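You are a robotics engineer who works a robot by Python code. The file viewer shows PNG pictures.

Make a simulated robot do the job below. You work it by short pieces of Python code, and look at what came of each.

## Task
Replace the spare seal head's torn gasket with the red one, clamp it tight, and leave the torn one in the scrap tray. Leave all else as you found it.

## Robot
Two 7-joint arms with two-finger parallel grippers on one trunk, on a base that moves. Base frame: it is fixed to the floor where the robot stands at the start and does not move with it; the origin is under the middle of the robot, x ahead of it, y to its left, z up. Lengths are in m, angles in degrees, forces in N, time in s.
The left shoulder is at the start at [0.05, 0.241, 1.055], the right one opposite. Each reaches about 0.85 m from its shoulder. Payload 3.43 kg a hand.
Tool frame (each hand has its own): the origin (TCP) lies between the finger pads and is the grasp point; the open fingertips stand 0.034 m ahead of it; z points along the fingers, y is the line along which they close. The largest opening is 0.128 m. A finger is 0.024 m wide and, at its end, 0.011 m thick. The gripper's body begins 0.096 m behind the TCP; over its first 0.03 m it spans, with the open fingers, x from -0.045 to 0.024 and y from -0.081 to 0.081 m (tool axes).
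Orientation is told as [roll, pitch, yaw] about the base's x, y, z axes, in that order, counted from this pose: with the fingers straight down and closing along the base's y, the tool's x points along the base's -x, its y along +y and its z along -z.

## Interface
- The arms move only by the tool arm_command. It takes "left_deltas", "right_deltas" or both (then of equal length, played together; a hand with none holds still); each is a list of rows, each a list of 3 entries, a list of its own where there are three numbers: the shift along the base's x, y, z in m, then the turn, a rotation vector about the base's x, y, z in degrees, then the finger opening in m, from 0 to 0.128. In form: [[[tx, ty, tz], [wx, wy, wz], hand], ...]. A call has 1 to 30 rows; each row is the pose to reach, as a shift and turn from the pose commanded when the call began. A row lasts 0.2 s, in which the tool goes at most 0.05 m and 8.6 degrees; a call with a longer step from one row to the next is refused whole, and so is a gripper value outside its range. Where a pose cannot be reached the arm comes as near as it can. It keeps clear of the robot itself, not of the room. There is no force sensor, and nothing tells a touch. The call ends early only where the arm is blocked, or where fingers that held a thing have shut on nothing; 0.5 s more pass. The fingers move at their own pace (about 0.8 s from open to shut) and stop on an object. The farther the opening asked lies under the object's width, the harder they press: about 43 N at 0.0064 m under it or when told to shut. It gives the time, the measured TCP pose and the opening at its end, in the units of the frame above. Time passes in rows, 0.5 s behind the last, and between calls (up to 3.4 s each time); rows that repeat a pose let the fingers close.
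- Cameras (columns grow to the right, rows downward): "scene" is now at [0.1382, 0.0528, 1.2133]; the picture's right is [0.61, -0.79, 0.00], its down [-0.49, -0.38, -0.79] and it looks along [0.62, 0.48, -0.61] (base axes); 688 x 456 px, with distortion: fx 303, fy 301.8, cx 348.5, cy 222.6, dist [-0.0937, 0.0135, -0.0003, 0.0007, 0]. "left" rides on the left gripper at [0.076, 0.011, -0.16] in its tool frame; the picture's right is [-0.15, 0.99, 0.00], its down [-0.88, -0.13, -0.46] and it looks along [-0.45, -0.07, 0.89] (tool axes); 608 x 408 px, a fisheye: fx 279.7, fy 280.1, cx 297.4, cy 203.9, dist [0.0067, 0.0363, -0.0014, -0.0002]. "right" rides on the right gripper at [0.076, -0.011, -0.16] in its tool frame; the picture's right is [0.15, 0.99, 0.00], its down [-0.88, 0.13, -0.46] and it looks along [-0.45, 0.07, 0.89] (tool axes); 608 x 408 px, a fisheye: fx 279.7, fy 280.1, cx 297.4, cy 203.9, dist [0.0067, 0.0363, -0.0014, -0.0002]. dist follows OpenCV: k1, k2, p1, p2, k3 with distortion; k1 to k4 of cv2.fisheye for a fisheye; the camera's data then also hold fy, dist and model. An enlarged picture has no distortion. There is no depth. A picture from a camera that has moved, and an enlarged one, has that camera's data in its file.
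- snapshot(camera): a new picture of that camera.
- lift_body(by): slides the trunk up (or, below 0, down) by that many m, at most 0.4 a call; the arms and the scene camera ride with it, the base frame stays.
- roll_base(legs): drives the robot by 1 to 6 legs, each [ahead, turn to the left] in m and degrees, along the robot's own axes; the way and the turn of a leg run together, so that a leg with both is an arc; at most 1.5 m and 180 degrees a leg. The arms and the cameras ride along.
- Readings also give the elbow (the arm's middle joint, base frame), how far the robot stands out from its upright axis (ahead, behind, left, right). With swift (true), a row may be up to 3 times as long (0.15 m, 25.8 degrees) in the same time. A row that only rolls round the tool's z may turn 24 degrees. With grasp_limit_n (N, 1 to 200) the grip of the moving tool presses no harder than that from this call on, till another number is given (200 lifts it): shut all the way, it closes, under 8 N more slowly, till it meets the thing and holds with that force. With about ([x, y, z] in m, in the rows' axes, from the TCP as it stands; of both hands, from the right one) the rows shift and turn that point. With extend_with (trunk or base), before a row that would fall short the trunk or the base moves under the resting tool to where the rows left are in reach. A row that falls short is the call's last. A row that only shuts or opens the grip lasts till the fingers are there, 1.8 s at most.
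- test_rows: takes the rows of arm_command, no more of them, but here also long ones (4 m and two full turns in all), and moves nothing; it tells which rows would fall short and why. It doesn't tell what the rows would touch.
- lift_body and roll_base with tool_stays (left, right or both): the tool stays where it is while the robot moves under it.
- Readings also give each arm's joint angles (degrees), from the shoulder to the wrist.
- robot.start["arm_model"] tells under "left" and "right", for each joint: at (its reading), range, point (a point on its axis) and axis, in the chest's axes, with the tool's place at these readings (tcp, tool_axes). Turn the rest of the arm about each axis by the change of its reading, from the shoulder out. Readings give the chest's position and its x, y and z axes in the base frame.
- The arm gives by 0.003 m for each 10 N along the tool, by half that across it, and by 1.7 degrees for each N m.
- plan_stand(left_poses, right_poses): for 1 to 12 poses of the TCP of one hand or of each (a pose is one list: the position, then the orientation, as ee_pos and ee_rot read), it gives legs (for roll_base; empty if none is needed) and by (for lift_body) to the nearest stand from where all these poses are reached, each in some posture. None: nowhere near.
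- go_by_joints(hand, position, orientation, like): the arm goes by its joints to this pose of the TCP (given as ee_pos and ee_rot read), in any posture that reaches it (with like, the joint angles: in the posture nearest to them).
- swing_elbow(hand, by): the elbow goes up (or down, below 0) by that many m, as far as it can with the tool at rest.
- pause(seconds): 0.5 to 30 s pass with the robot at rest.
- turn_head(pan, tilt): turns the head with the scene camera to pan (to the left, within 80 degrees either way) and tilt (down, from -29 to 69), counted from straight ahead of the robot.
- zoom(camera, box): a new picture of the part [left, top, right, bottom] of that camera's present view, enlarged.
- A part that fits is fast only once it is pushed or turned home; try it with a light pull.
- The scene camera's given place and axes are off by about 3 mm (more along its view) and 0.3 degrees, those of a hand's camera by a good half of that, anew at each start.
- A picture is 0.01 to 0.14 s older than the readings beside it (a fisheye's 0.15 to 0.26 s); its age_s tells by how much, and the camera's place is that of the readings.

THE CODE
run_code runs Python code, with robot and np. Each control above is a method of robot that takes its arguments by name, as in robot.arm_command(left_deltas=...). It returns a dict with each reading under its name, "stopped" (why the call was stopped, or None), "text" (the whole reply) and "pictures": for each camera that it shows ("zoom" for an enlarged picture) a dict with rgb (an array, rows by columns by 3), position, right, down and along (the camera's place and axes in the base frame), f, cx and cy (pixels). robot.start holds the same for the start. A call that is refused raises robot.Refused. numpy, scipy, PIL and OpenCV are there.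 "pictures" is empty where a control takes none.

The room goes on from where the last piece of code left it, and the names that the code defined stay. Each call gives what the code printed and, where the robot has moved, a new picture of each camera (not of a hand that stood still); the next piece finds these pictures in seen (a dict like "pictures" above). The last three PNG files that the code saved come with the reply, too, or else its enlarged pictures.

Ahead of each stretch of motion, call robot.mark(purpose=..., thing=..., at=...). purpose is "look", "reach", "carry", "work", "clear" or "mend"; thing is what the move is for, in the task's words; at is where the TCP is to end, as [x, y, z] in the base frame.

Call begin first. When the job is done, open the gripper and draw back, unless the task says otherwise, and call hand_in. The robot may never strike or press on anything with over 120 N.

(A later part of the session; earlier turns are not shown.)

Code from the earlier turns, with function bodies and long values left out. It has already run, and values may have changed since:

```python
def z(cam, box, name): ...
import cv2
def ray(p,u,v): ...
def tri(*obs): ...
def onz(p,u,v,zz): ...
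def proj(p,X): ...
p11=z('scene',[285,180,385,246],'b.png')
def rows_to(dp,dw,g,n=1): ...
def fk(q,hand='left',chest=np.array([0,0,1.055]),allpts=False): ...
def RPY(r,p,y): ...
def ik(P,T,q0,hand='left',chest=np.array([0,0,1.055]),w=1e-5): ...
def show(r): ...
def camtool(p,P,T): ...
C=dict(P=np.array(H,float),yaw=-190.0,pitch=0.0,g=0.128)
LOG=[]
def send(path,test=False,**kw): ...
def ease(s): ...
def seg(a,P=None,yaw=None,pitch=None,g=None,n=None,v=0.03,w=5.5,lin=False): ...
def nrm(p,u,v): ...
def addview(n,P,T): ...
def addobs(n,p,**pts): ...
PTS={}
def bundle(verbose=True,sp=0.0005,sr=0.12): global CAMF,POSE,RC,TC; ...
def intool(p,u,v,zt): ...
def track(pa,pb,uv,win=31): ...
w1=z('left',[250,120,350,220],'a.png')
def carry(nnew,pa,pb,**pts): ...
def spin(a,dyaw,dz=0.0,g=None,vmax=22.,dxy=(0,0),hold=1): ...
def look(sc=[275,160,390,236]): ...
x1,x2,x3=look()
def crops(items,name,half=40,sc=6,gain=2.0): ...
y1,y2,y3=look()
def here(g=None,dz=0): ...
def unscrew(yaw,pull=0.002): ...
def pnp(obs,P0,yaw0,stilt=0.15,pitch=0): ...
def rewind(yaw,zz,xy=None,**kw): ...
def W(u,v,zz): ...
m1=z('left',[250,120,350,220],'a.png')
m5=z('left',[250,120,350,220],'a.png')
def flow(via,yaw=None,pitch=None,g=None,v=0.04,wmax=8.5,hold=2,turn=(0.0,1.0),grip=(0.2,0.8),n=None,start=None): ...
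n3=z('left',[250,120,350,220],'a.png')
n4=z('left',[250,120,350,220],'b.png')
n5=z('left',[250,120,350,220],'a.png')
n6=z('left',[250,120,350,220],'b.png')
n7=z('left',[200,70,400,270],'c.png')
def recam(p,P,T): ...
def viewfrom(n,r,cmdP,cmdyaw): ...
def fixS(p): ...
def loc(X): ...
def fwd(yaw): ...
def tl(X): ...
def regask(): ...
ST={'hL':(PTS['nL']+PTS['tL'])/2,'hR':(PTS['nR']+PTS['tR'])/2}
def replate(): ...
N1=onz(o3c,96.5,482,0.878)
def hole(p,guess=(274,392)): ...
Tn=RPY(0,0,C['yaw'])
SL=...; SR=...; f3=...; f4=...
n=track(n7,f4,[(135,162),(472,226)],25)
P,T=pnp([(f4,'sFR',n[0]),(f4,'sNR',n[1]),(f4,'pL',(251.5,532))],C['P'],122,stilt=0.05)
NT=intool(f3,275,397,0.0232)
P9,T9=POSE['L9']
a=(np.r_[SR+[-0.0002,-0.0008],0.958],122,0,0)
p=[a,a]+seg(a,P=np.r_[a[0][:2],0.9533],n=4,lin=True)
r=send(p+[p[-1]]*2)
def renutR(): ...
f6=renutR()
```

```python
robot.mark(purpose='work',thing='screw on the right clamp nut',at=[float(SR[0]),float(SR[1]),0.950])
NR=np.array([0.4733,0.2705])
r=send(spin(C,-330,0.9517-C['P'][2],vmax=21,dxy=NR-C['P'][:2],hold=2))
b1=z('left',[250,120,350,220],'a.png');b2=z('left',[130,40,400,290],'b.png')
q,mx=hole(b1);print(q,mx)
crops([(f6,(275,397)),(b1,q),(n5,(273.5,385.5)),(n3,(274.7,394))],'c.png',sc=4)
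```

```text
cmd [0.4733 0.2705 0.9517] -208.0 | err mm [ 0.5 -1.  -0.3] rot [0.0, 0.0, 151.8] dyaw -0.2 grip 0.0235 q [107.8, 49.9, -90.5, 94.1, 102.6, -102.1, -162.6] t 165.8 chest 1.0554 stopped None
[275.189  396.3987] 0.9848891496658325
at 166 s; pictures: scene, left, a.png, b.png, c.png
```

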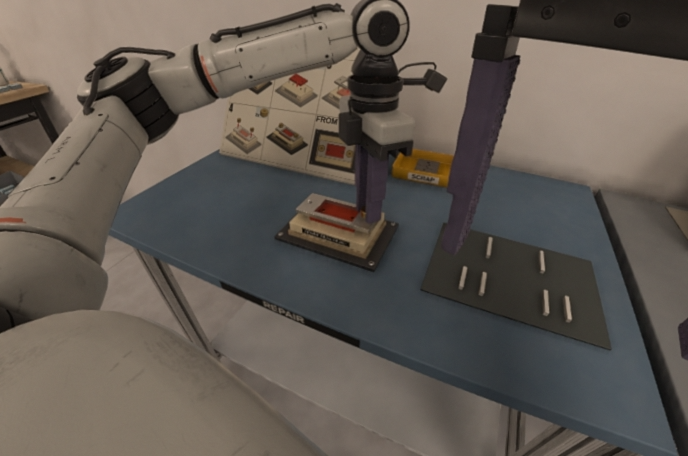

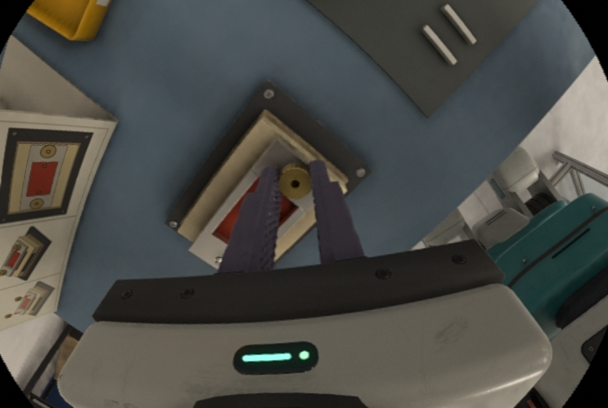

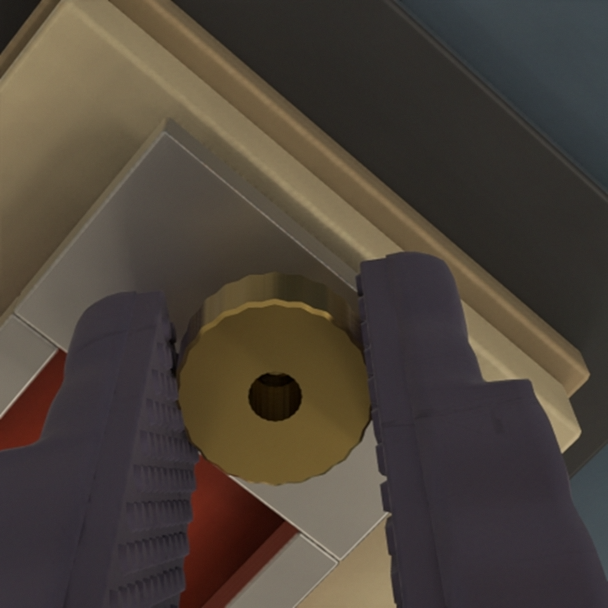

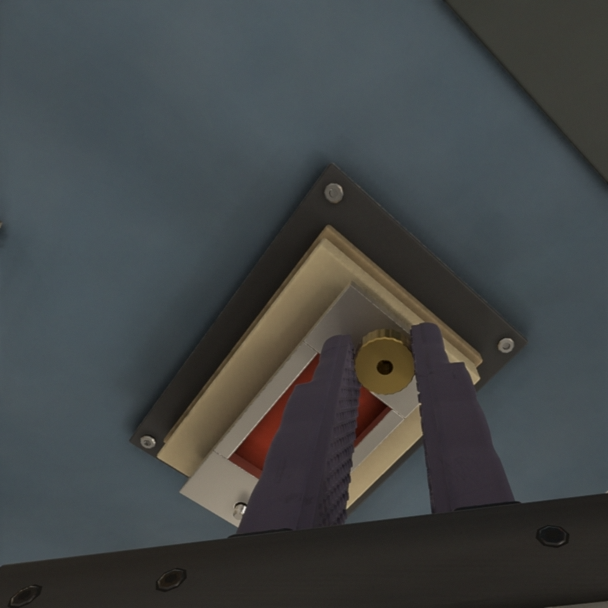

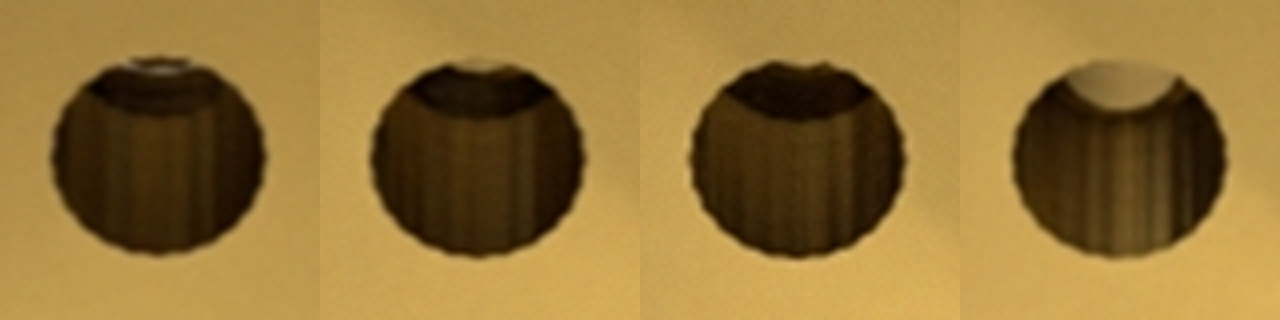

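```python
ims=[]
for k in range(3):
    rewind(122,0.9527-0.00092*k)
    r=send(spin(C,-330,-0.00092,vmax=23.5,hold=0 if k<2 else 1))
    p=z('left',[250,120,350,220],'a.png');ims.append((p,hole(p)[0]))
    if abs((r['left_ee_rot'][2]-C['yaw']+180)%360-180)>0.8: break
crops(ims+[(n3,hole(n3)[0])],'c.png',sc=4)
b3=z('scene',[285,180,385,246],'b.png')
```

```text
cmd [0.4733 0.2705 0.9527] 122.0 | err mm [ 0.3 -0.6 -1.5] rot [0.2, -0.2, 122.1] dyaw 0.1 grip 0.0232 q [125.2, 47.2, -115.0, 93.9, 113.4, -90.8, 163.7] t 171.2 chest 1.0536 stopped None
cmd [0.4733 0.2705 0.9518] -208.0 | err mm [-0.4  0.3 -1.1] rot [0.1, -0.1, 151.9] dyaw -0.1 grip 0.0232 q [107.1, 50.0, -89.7, 94.3, 102.3, -102.4, -162.4] t 175.0 chest 1.0549 stopped None
cmd [0.4733 0.2705 0.9518] 122.0 | err mm [-0.3  0.5 -1.1] rot [0.0, -0.1, 121.9] dyaw -0.1 grip 0.0232 q [124.8, 47.4, -114.6, 94.1, 113.0, -90.8, 163.7] t 180.3 chest 1.0559 stopped None
cmd [0.4733 0.2705 0.9509] -208.0 | err mm [-0.3  0.5  0.4] rot [0.2, -0.2, 151.8] dyaw -0.2 grip 0.0232 q [106.1, 49.9, -88.6, 94.2, 101.7, -103.0, -162.4] t 184.1 chest 1.0563 stopped None
cmd [0.4733 0.2705 0.9509] 122.0 | err mm [-0.5  0.  -0.3] rot [0.1, 0.2, 122.2] dyaw 0.2 grip 0.0232 q [124.1, 47.8, -113.4, 94.3, 112.4, -91.1, 164.3] t 189.4 chest 1.055 stopped None
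cmd [0.4733 0.2705 0.9499] -208.0 | err mm [-0.6  0.  -0.5] rot [-0.1, 0.2, 151.9] dyaw -0.1 grip 0.0232 q [106.9, 50.1, -89.7, 94.5, 102.0, -102.1, -162.4] t 193.2 chest 1.0562 stopped None
at 193 s; pictures: scene, a.png, c.png, b.png
```

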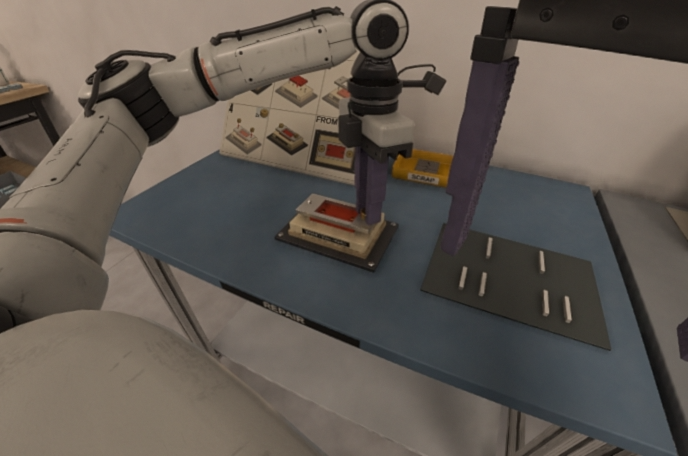

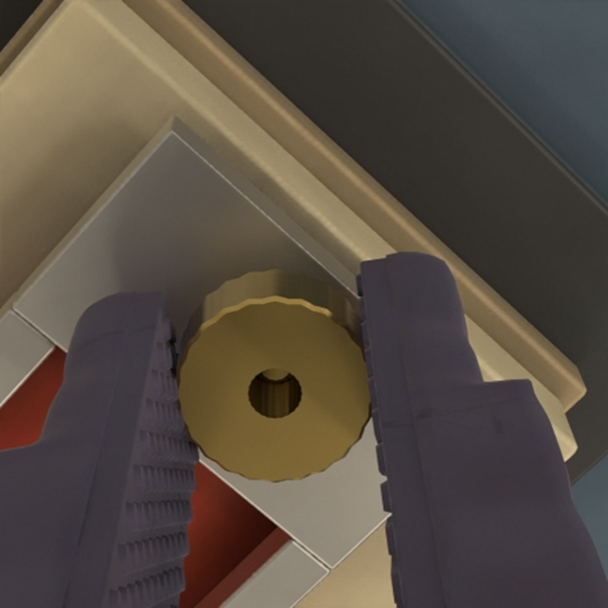

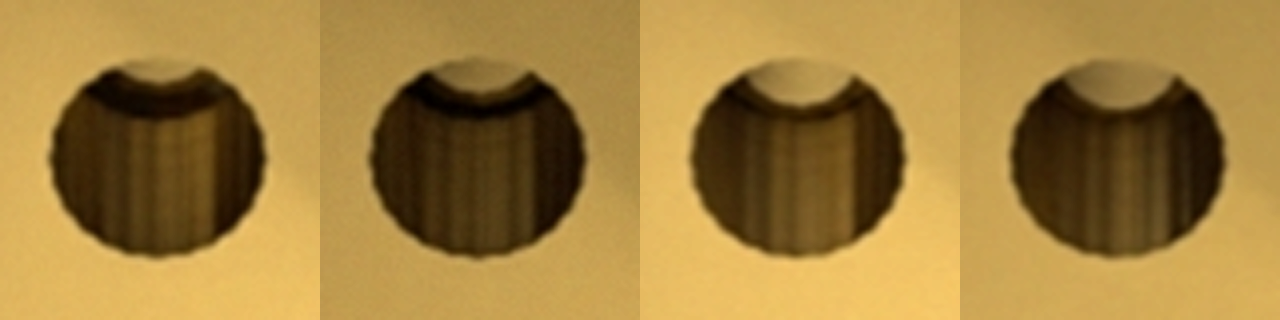

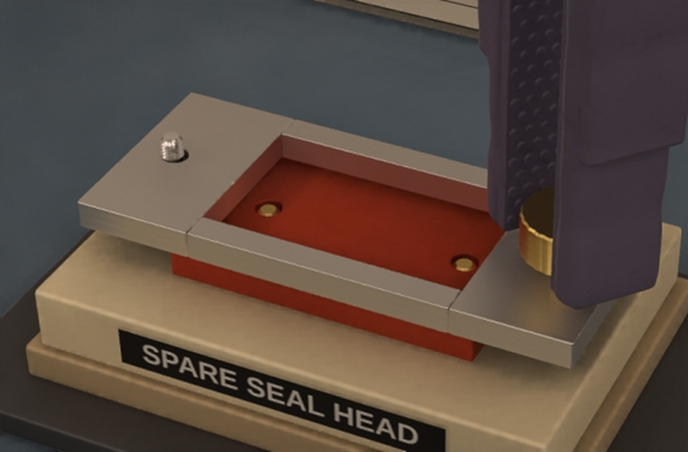

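```python
robot.mark(purpose='clear',thing='right clamp nut',at=[float(x) for x in C['P']])
r=send([here(0.036)])
robot.mark(purpose='reach',thing='left clamp nut on the mat',at=[float(N1[0]),float(N1[1]),0.9015])
path=flow([np.r_[C['P'][:2],0.995],np.r_[N1[:2],0.96],np.r_[N1[:2]+[0.0004,0],0.9015]],yaw=-45,hold=2,turn=(0,0.95))
r=send(path)
f7=z('left',[250,120,350,220],'a.png');f8=z('scene',[285,180,385,246],'c.png')
q,mx=hole(f7);print(q,mx,intool(f7,*q,0.0235))
```

```text
cmd [0.4733 0.2705 0.9499] -208.0 | err mm [-0.5 -0.1 -0.8] rot [-0.1, 0.2, 151.9] dyaw -0.1 grip 0.0354 q [106.8, 50.1, -89.8, 94.6, 101.9, -102.0, -162.4] t 193.9 chest 1.0561 stopped None
cmd [0.5916 0.1555 0.9015] -45.0 | err mm [-1.4 -1.1 -0.1] rot [-0.1, 0.0, -44.8] dyaw 0.2 grip 0.0354 q [104.4, 18.7, -102.0, 57.3, 105.4, -91.4, -7.5] t 198.8 chest 1.0556 stopped None
[277.0247 397.0323] 0.9985743761062622 [-0.0004  0.0003  0.0235]
at 199 s; pictures: scene, left, a.png, c.png
```

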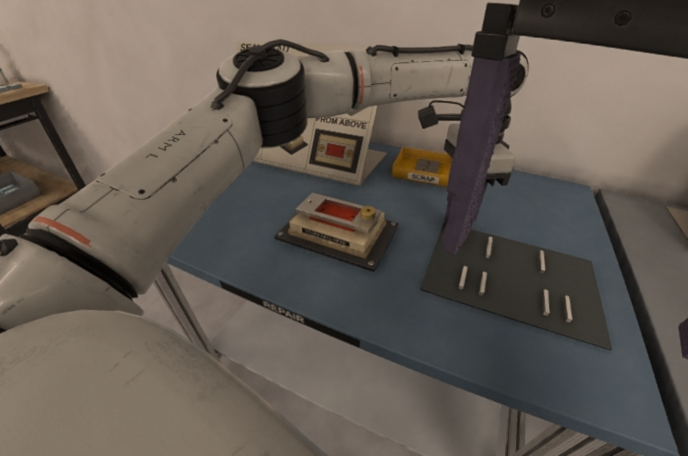

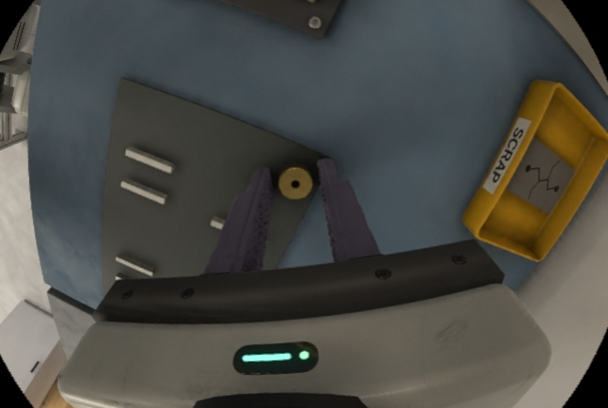

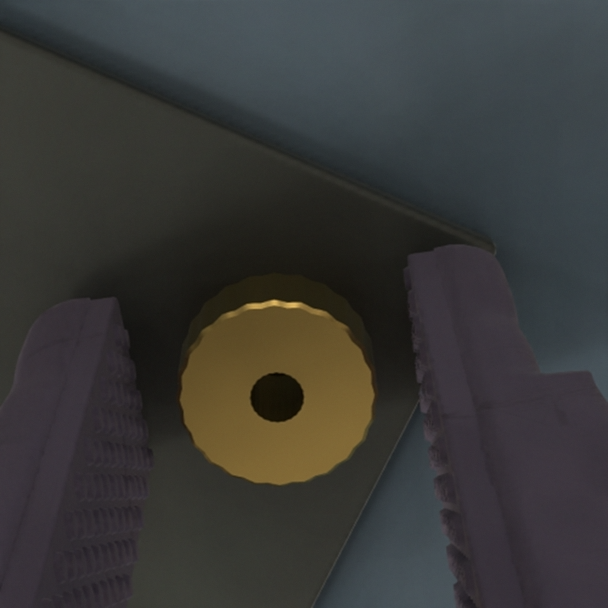

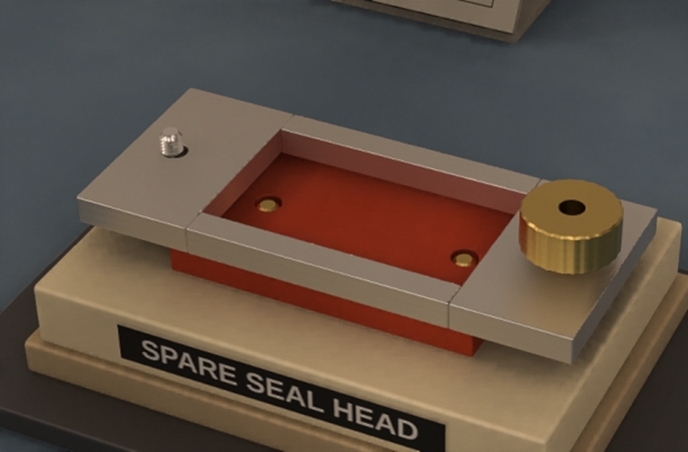

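```python
r=send([here(0.0)],grasp_limit_n=25)
if abs(r['left_grip_width']-0.0237)<0.002:
    robot.mark(purpose='carry',thing='left clamp nut, onto its stud',at=[float(SL[0]),float(SL[1]),0.954])
    SLa=SL+[0,-0.0005]
    path=flow([np.r_[C['P'][:2],0.975],np.r_[SLa,1.0],np.r_[SLa,0.959]],yaw=137,hold=3,turn=(0.05,0.95))
    print(len(path))
    r=send(path)
    c3=z('left',[250,120,350,220],'a.png');c4=z('left',[210,0,440,230],'b.png')
    q,mx=hole(c3);print(q,mx,intool(c3,*q,0.0232))
    Pr=np.array(r['left_ee_pos']);cc=recam(c4,Pr,RPY(*r['left_ee_rot']))
    pr={k:proj(cc,PTS[k]) for k in ('sNR','sFL','pL','pR','sFR')};print(pr)
    crops([(c4,q) for q in pr.values()],'c.png',half=20,sc=6,gain=1.3)
```

```text
cmd [0.5916 0.1555 0.9015] -45.0 | err mm [-1.4 -1.1  0. ] rot [-0.1, 0.0, -44.8] dyaw 0.2 grip 0.0235 q [104.4, 18.7, -101.9, 57.3, 105.4, -91.4, -7.5] t 199.8 chest 1.0556 stopped None
29
cmd [0.4482 0.3784 0.959 ] 137.0 | err mm [-1.7 -2.4 -0.6] rot [0.0, -0.2, 136.9] dyaw -0.1 grip 0.0235 q [131.8, 61.4, -120.0, 94.8, 109.2, -96.2, 166.1] t 205.7 chest 1.0544 stopped None
[275.4694 398.3608] 0.8397465348243713 [-0.0004  0.0001  0.0232]
{'sNR': array([506.9894, 184.6416]), 'sFL': array([ 72.5961, 461.166 ]), 'pL': array([240.4631, 417.9237]), 'pR': array([312.5323, 271.6883]), 'sFR': array([238.0007,  14.5149])}
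at 206 s; pictures: scene, left, a.png, b.png, c.png
```

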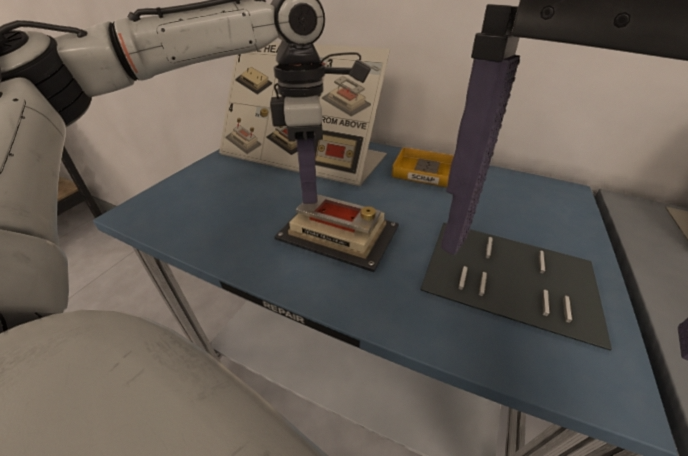

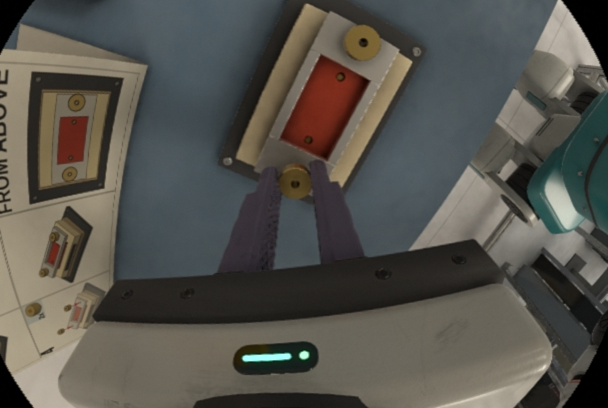

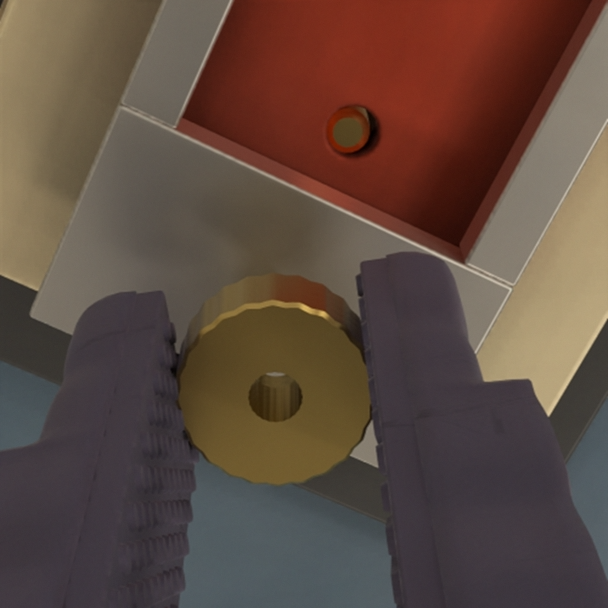

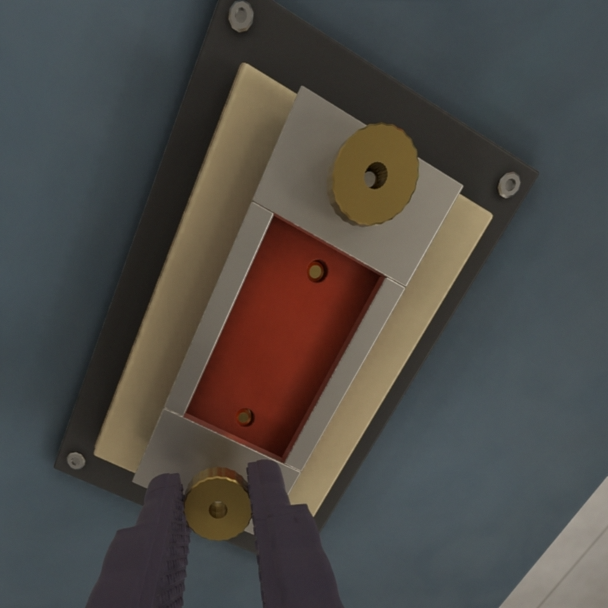

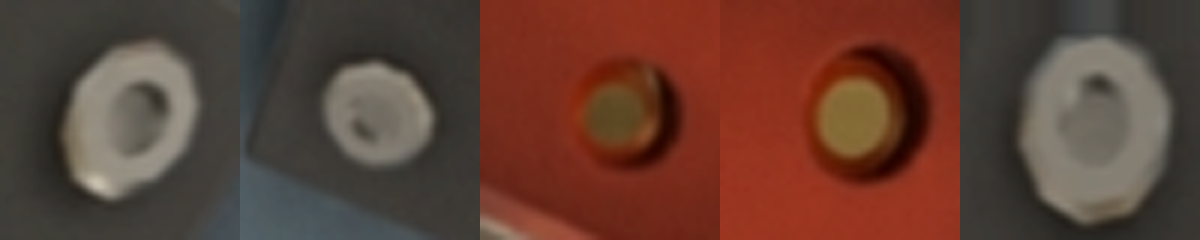

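```python
cobs=dict(sNR=(510,184.6),sFL=(75.6,460.5),pL=(243,417),pR=(315,271.4),sFR=(240.3,14.5))
P,T=pnp([(c4,k,q) for k,q in cobs.items()]+[(c3,'pL',(348,131.5))],C['P'],137,stilt=0.08)
NT=intool(c3,275.3,397,0.0232);print('nut-stud mm',((P+T@NT)[:2]-SL)*1000,'err',(P-C['P'])*1000, SL)
```

```text
pose [0.4471 0.377  0.9586] [ -0.02  -0.01 136.86] rms 0.38
nut-stud mm [-1.358  -1.9156] err [-1.1147 -1.4738 -0.425 ] [0.4482 0.3789]
at 206 s; pictures: none, as the robot has not moved
```

```python
a=(np.array([0.4489,0.3795,0.9582]),137,0,0)
p=[a,a]+seg(a,P=np.r_[a[0][:2],0.9536],n=4,lin=True)
r=send(p+[p[-1]]*2)
def renutL():
    a=z('left',[250,120,350,220],'a.png');b=z('left',[210,0,440,230],'b.png')
    ks=['sNR','sFL','pL','pR'];n=track(c4,b,[cobs[k] for k in ks],19)
    P,T=pnp([(b,k,q) for k,q in zip(ks,n)],C['P'],137,stilt=0.08)
    q,mx=hole(a);NT=intool(a,*q,0.0232);print(q,mx,'nut-stud mm',((P+T@NT)[:2]-SL)*1000,'nut top',(P+T@NT)[2])
    return a
c6=renutL();crops([(c6,(275,397)),(f6,(275,397))],'c.png',sc=4)
```

```text
cmd [0.4489 0.3795 0.9536] 137.0 | err mm [ 0.4 -1.2  0.3] rot [0.0, -0.2, 136.9] dyaw -0.1 grip 0.0235 q [131.1, 61.6, -120.1, 94.6, 108.8, -95.7, 165.7] t 207.4 chest 1.0544 stopped None
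pose [0.4485 0.379  0.9538] [ -0.02  -0.01 136.87] rms 0.38
[275.629  396.5766] 0.9866129755973816 nut-stud mm [0.1015 0.0764] nut top 0.930581869663069
at 207 s; pictures: scene, left, a.png, b.png, c.png
```

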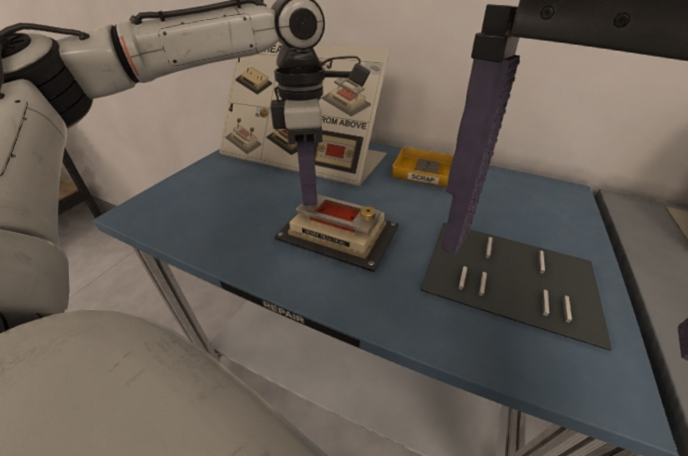

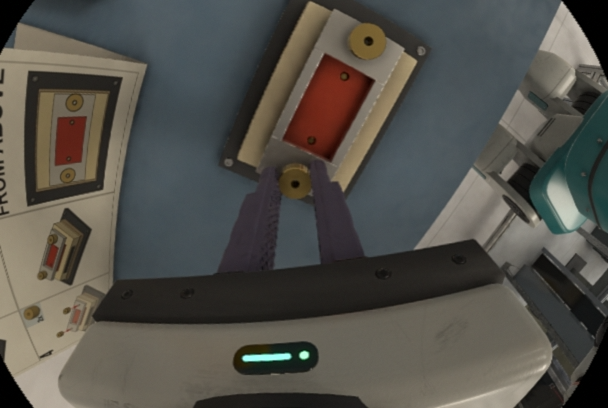

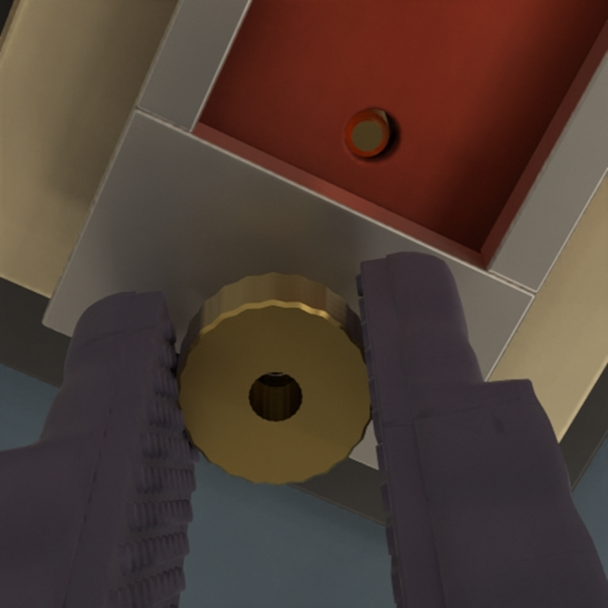

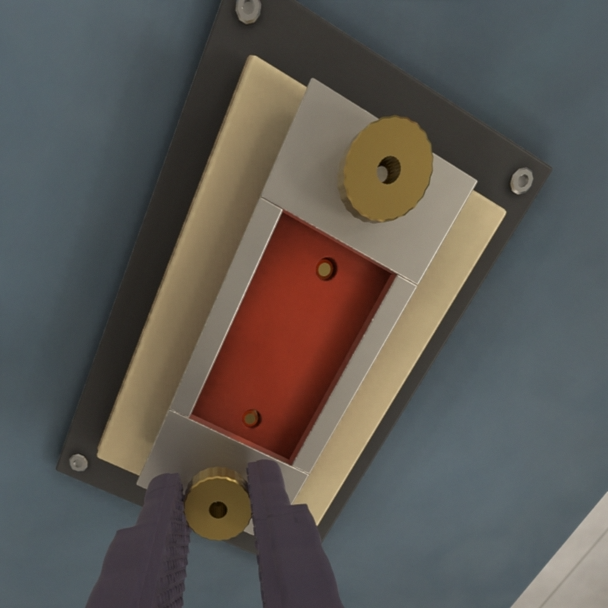

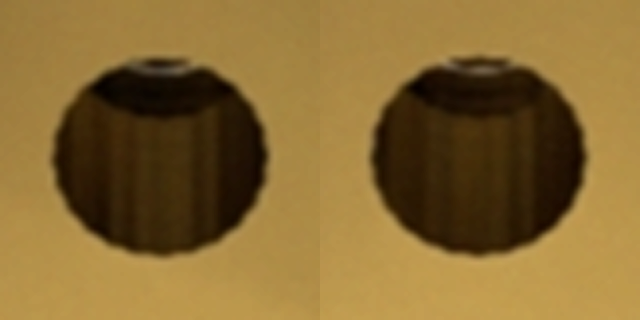

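```python
robot.mark(purpose='work',thing='screw on and tighten the left clamp nut',at=[float(SL[0]),float(SL[1]),0.950])
NL=np.array([0.4481,0.3792])
r=send(spin(C,-331,0.9517-C['P'][2],vmax=21,dxy=NL-C['P'][:2],hold=0))
d1=z('left',[250,120,350,220],'a.png')
q,mx=hole(d1);print(q,mx)
crops([(c6,(275,397)),(d1,q),(b1,hole(b1)[0])],'c.png',sc=4)
```

```text
cmd [0.4481 0.3792 0.9517] -194.0 | err mm [ 0.3 -1.7  0.3] rot [0.0, 0.4, 165.9] dyaw -0.1 grip 0.0235 q [117.7, 64.5, -101.8, 95.2, 102.8, -101.8, -163.3] t 211.4 chest 1.0555 stopped None
[275.1522 396.3604] 0.9816873669624329
at 211 s; pictures: scene, left, a.png, c.png
```

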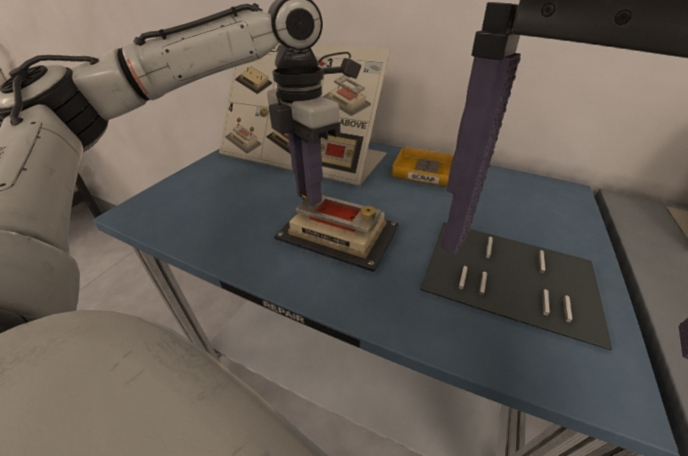

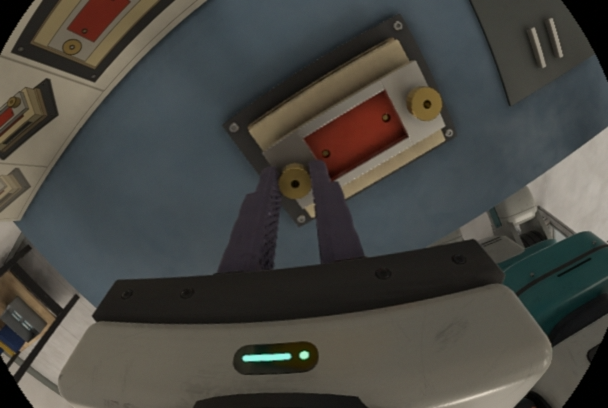

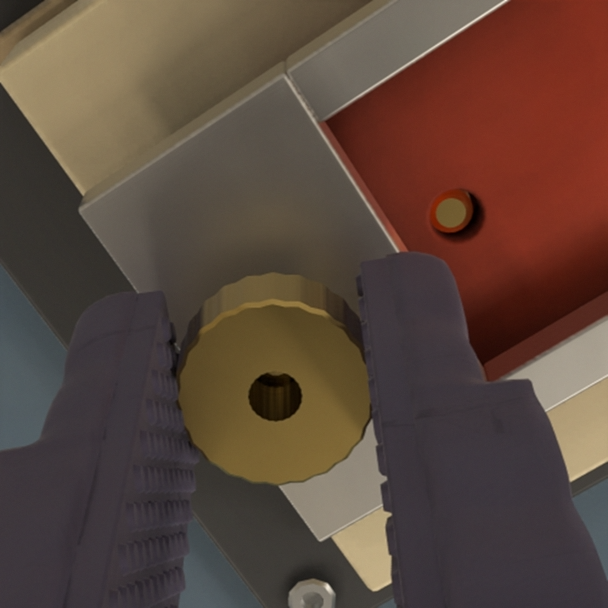

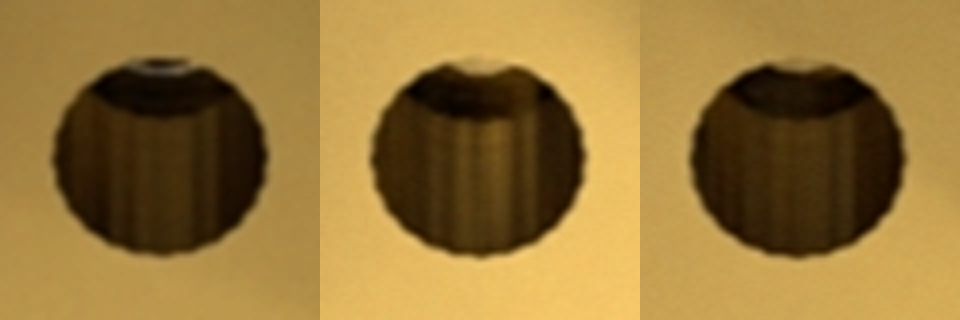

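```python
ims2=[]
for k in range(3):
    rewind(137,0.9527-0.00092*k)
    r=send(spin(C,-331,-0.00092,vmax=23.5,hold=0))
    p=z('left',[250,120,350,220],'a.png');ims2.append((p,hole(p)[0]))
    if abs((r['left_ee_rot'][2]-C['yaw']+180)%360-180)>0.8: break
crops(ims2+[(w1,hole(w1)[0])],'c.png',sc=4)
def studvis(p):
    q,_=hole(p);a=cv2.getRectSubPix(cv2.cvtColor(p['rgb'],cv2.COLOR_RGB2GRAY).astype(np.float32),(7,61),(float(q[0]),float(q[1]))).mean(1)
    a=np.interp(np.arange(0,60,0.1),np.arange(61),a);g=np.gradient(cv2.GaussianBlur(a.reshape(-1,1),(0,0),6).ravel())
    return round((np.argmax(g[500:])+500-(np.argmin(g[60:215])+60))/10,2)
print([studvis(p) for p,_ in ims2],[studvis(p) for p,_ in ims],'orig',studvis(w1),studvis(n3),'one stroke out',studvis(y1),studvis(n4))
```

```text
cmd [0.4481 0.3792 0.9527] 137.0 | err mm [ 0.  -1.7 -1.1] rot [0.0, -0.1, 137.3] dyaw 0.3 grip 0.0235 q [130.3, 62.0, -118.9, 94.8, 108.2, -96.1, 166.3] t 216.7 chest 1.0555 stopped None
cmd [0.4481 0.3792 0.9518] -194.0 | err mm [-0.2  0.4 -0.2] rot [-0.1, 0.0, 166.2] dyaw 0.2 grip 0.0235 q [116.7, 64.4, -100.8, 95.0, 102.6, -102.3, -163.0] t 220.9 chest 1.0559 stopped None
cmd [0.4481 0.3792 0.9518] 137.0 | err mm [ 0.8 -0.4  1.9] rot [-0.1, -0.1, 136.9] dyaw -0.1 grip 0.0235 q [130.7, 61.8, -119.6, 94.8, 108.5, -95.8, 165.9] t 227.3 chest 1.0559 stopped None
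cmd [0.4481 0.3792 0.9509] -194.0 | err mm [0.5 0.  1.3] rot [-0.1, 0.3, 166.1] dyaw 0.1 grip 0.0235 q [117.5, 64.5, -101.9, 95.3, 102.7, -101.6, -163.0] t 231.1 chest 1.0553 stopped None
cmd [0.4481 0.3792 0.9509] 137.0 | err mm [0.  0.4 0. ] rot [0.0, -0.3, 137.0] dyaw 0.0 grip 0.0235 q [130.6, 61.9, -119.7, 94.9, 108.4, -95.7, 165.9] t 236.2 chest 1.0546 stopped None
cmd [0.4481 0.3792 0.9499] -194.0 | err mm [-0.2 -0.3 -1. ] rot [-0.1, -0.1, 165.9] dyaw -0.1 grip 0.0235 q [116.6, 64.4, -101.1, 95.1, 102.5, -102.0, -163.2] t 240.0 chest 1.0551 stopped None
[np.float64(43.7), np.float64(40.5), np.float64(38.5)] [np.float64(43.8), np.float64(41.3), np.float64(38.0)] orig 37.5 37.2 one stroke out 40.0 39.8
at 240 s; pictures: scene, left, a.png, c.png
```

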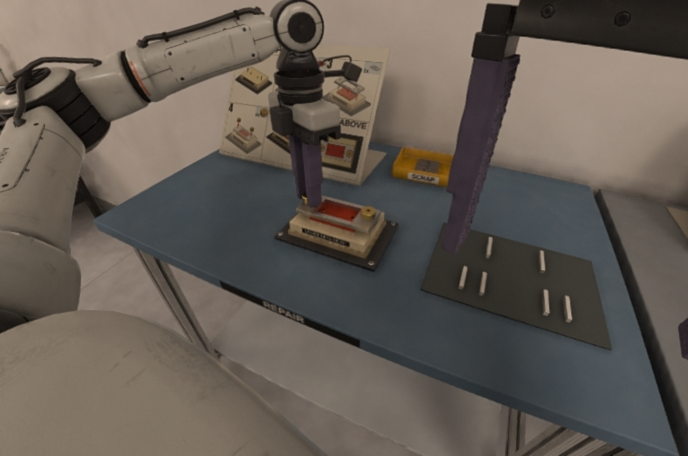

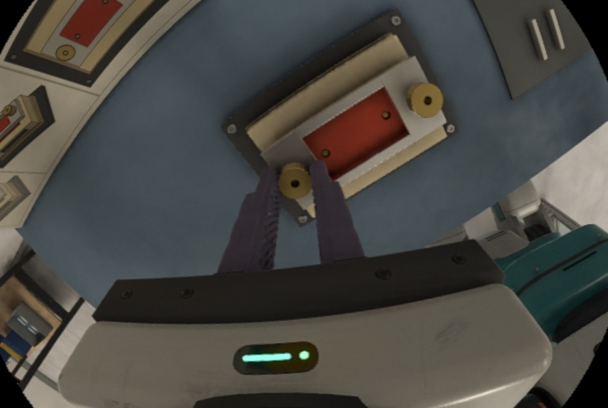

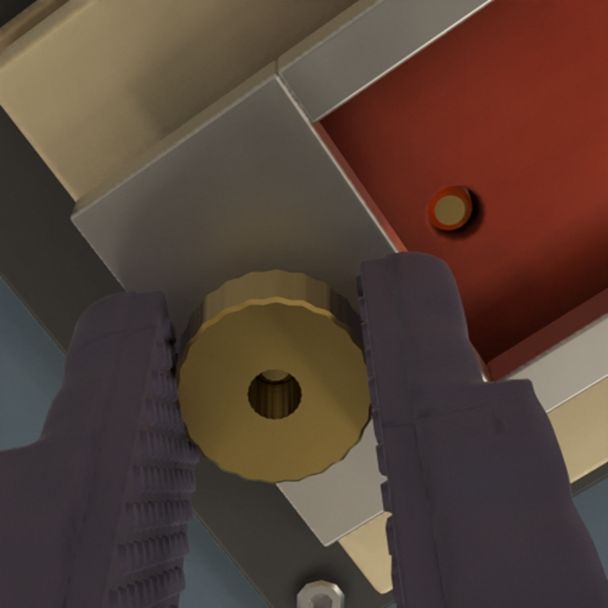

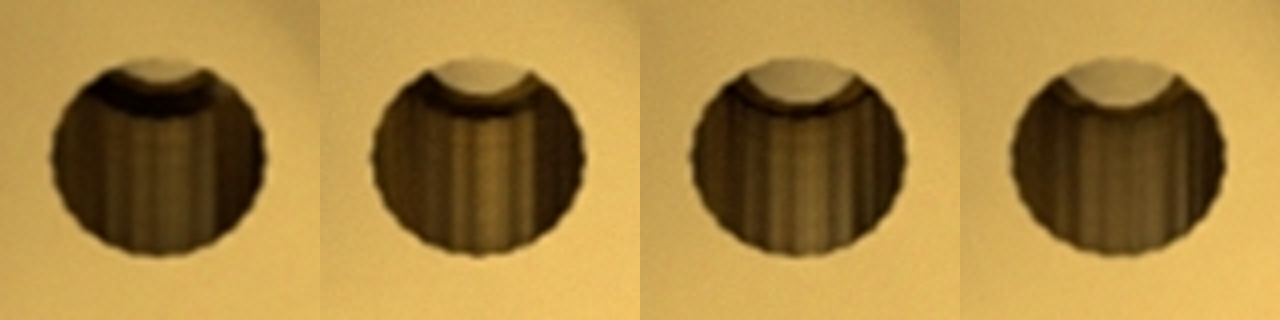

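```python
from scipy.ndimage import map_coordinates
def knurl(p,N=None):
    q,_=hole(p);c=intool(p,*q,0.0235);rgb=p['rgb'].astype(float)
    y=(rgb[...,1]-rgb[...,2])/(rgb.sum(2)+1)
    th=np.radians(np.arange(135,226,0.5));rr=np.arange(0.0105,0.0135,0.00002);out=[]
    for t in th:
        X=c+np.outer(rr,[np.cos(t),np.sin(t),0]);d=(X-TC)@RC
        s=map_coordinates(cv2.GaussianBlur(y,(0,0),0.8) if 0 else y,[p['cy']+p['f']*d[:,1]/d[:,2],p['cx']+p['f']*d[:,0]/d[:,2]],order=1)
        a,b=s[:25].mean(),s[-25:].mean();out.append(rr[0]+np.clip((s-b)/(a-b),0,1).sum()*0.00002)
    out=np.array(out);out-=np.polyval(np.polyfit(th,out,3),th)
    if N is None: return [(n,round(abs((out*np.exp(-1j*n*th)).mean())*1e6)) for n in range(18,32)]
    zc=(out*np.exp(-1j*N*(th-np.pi))).mean();return round(float(-np.degrees(np.angle(zc))/N),1),round(abs(zc)*1e6)
print(knurl(ims2[-1][0]),knurl(m5));print([knurl(p,24) for p in (w1,x1,y1,m1,m5,c6,d1)])
rewind(45,0.950,grasp_limit_n=200)
def state(r,name='a.png'):
    p=z('left',[250,120,350,220],name);lag=(r['left_ee_rot'][2]-C['yaw']+180)%360-180
    print('   lag',round(lag,2),'knurl',knurl(p,24),'stud',studvis(p),'hole',hole(p)[0]);return p,lag
s0,_=state(LOG[-1][1])
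r=send(spin(C,-100,-0.0003,vmax=18,hold=1));s1,lag=state(r,'b.png')
```

```text
[(18, 11), (19, 6), (20, 9), (21, 27), (22, 44), (23, 56), (24, 56), (25, 46), (26, 29), (27, 10), (28, 7), (29, 13), (30, 11), (31, 4)] [(18, 25), (19, 20), (20, 11), (21, 19), (22, 34), (23, 43), (24, 42), (25, 33), (26, 19), (27, 5), (28, 6), (29, 9), (30, 7), (31, 3)]
[(-0.5, 52), (7.5, 56), (-7.3, 43), (5.1, 55), (4.7, 42), (7.4, 51), (6.9, 56)]
cmd [0.4481 0.3792 0.95  ] 45.0 | err mm [-0.9 -0.6  0.2] rot [-0.1, -0.2, 45.0] dyaw 0.0 grip 0.0235 q [125.5, 63.4, -112.8, 95.4, 106.0, -97.9, 75.1] t 243.9 chest 1.0552 stopped None
   lag 0.0 knurl (-6.1, 52) stud 38.2 hole [275.141  398.6176]
cmd [0.4481 0.3792 0.9497] -55.0 | err mm [0.2 0.5 0.8] rot [-0.1, -0.2, -55.0] dyaw 0.0 grip 0.0236 q [122.2, 64.0, -108.2, 95.1, 104.8, -99.6, -24.9] t 245.9 chest 1.0546 stopped None
   lag 0.0 knurl (-6.1, 55) stud 37.6 hole [275.6692 398.5034]
at 246 s; pictures: scene, left, a.png, b.png
```

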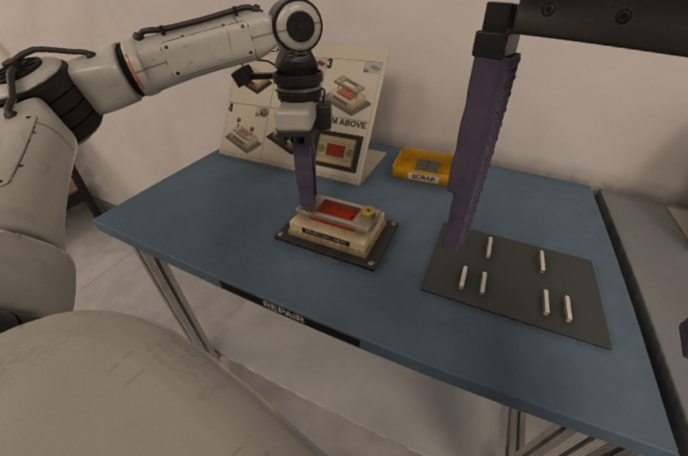

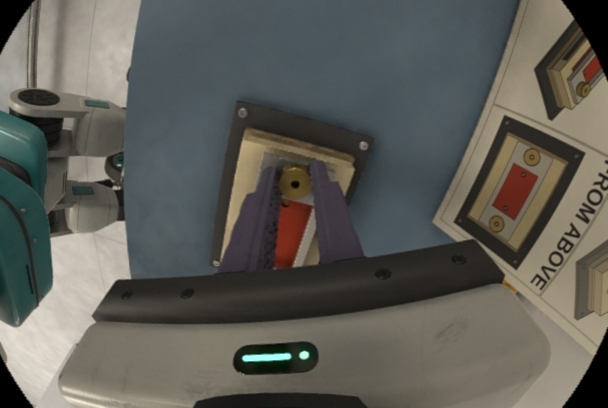

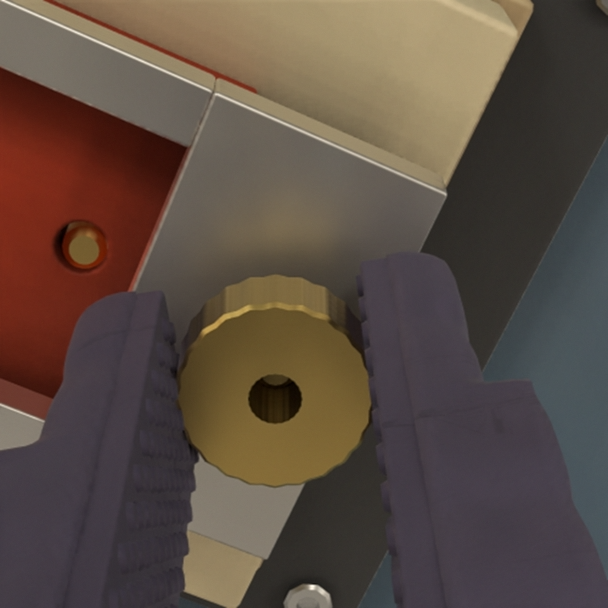

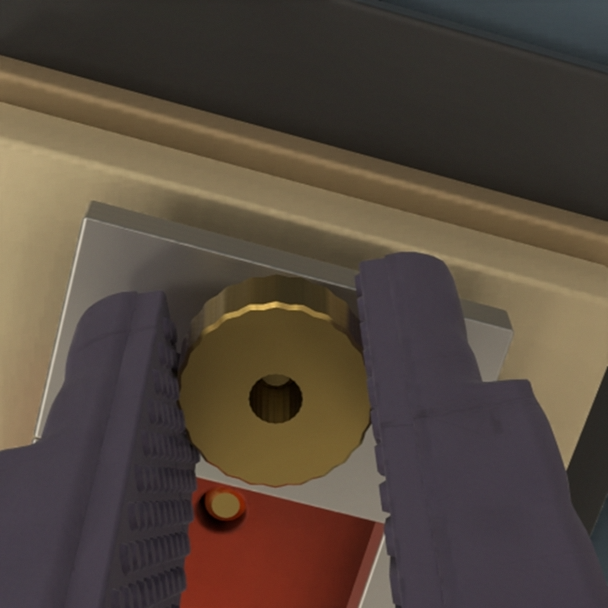

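```python
k0=knurl(s1,24)[0]
for i in range(5):
    r=send(seg(C,yaw=C['yaw']-20,n=3,lin=True)+[(C['P'],C['yaw']-20,0,0)])
    s2,lag=state(r);k1=knurl(s2,24)[0]
    if lag>0.6 or abs((k1-k0+7.5)%15-7.5)>1.5: break
    k0=k1
s3=z('scene',[285,180,385,246],'c.png')
```

```text
cmd [0.4481 0.3792 0.9497] -75.0 | err mm [0.5 0.6 0.8] rot [-0.1, -0.1, -75.2] dyaw -0.2 grip 0.0236 q [120.3, 64.1, -105.9, 94.9, 104.1, -100.4, -44.9] t 246.8 chest 1.0546 stopped None
   lag -0.2 knurl (-6.3, 53) stud 37.4 hole [275.6115 398.3677]
cmd [0.4481 0.3792 0.9497] -95.0 | err mm [-0.1  0.3 -0.2] rot [-0.1, -0.2, -94.9] dyaw 0.1 grip 0.0236 q [120.7, 64.0, -106.5, 94.8, 104.3, -100.2, -64.7] t 247.7 chest 1.055 stopped None
   lag 0.1 knurl (-6.1, 54) stud 37.1 hole [275.5955 398.6832]
cmd [0.4481 0.3792 0.9497] -115.0 | err mm [ 0.5 -0.1  0.2] rot [-0.2, 0.2, -114.5] dyaw 0.5 grip 0.0236 q [119.1, 64.1, -104.3, 95.1, 103.3, -101.0, -83.8] t 248.6 chest 1.055 stopped None
   lag 0.5 knurl (7.4, 55) stud 36.8 hole [274.8596 396.4942]
cmd [0.4481 0.3792 0.9497] -135.0 | err mm [-0.3 -0.3  0. ] rot [0.0, 0.1, -134.2] dyaw 0.8 grip 0.0233 q [119.8, 64.2, -105.2, 95.3, 103.7, -100.6, -103.4] t 249.6 chest 1.0554 stopped None
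   lag 0.8 knurl (3.2, 53) stud 36.5 hole [274.0911 391.0209]
at 250 s; pictures: scene, left, a.png, c.png
```

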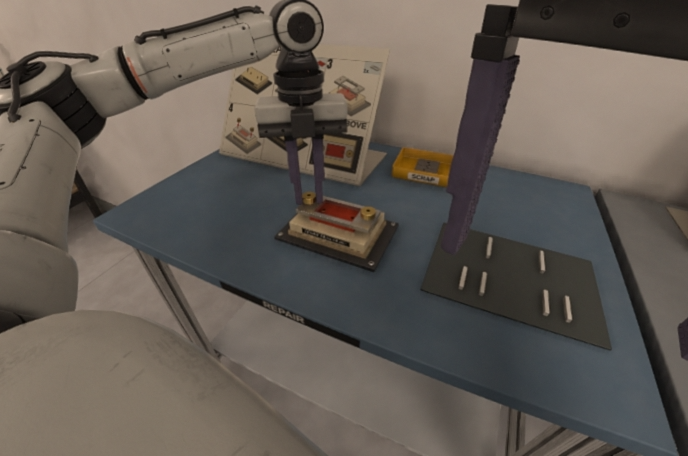

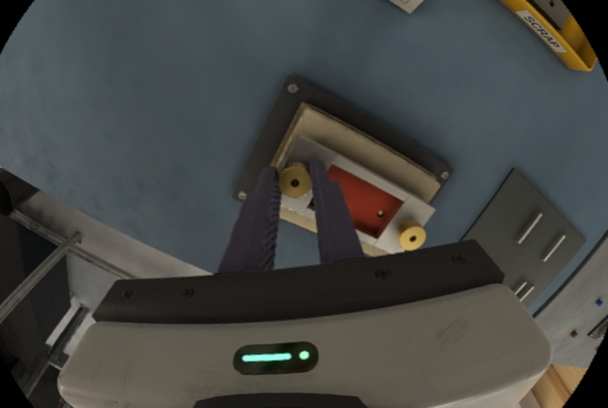

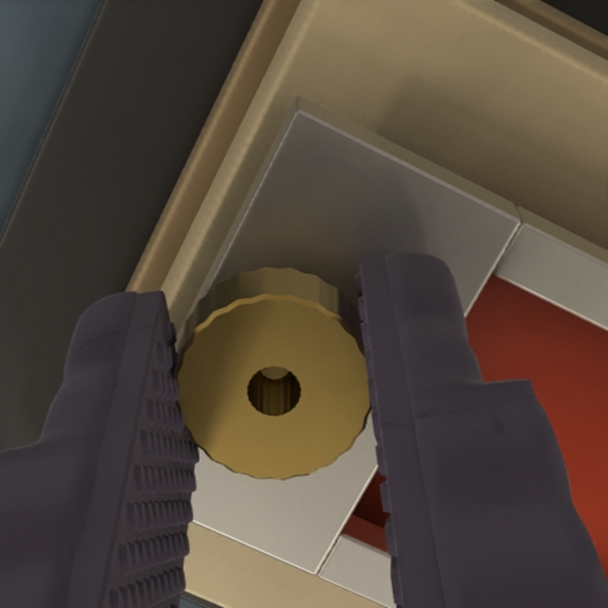

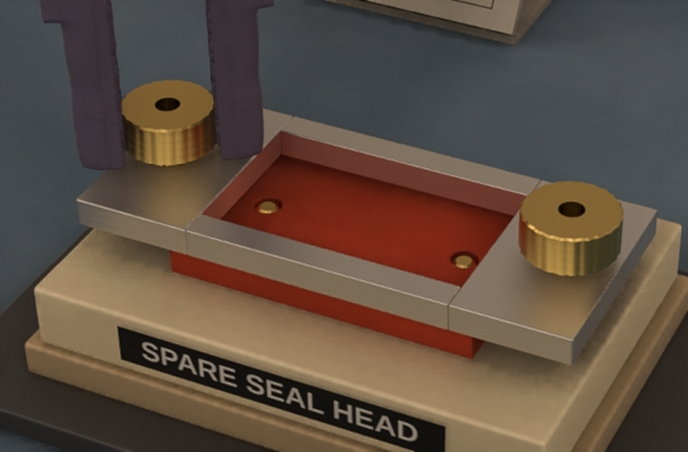

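```python
r=send(seg(C,yaw=C['yaw']-10,n=2,lin=True)+[(C['P'],C['yaw']-10,0,0)]*2)
s4,lag=state(r)
s5=z('scene',[285,180,385,246],'c.png')
crops([(s3,(167,125)),(s5,(167,125)),(p11,(167,125))],'b.png',half=55,sc=4,gain=1.3)
```

```text
cmd [0.4481 0.3792 0.9497] -145.0 | err mm [-0.7 -0.4  0. ] rot [0.0, -0.1, -144.7] dyaw 0.3 grip 0.0238 q [118.8, 64.4, -103.9, 95.4, 103.4, -101.0, -113.9] t 250.4 chest 1.0554 stopped None
   lag 0.3 knurl (7.0, 55) stud 36.8 hole [273.8017 386.6091]
at 250 s; pictures: scene, left, a.png, c.png, b.png
```

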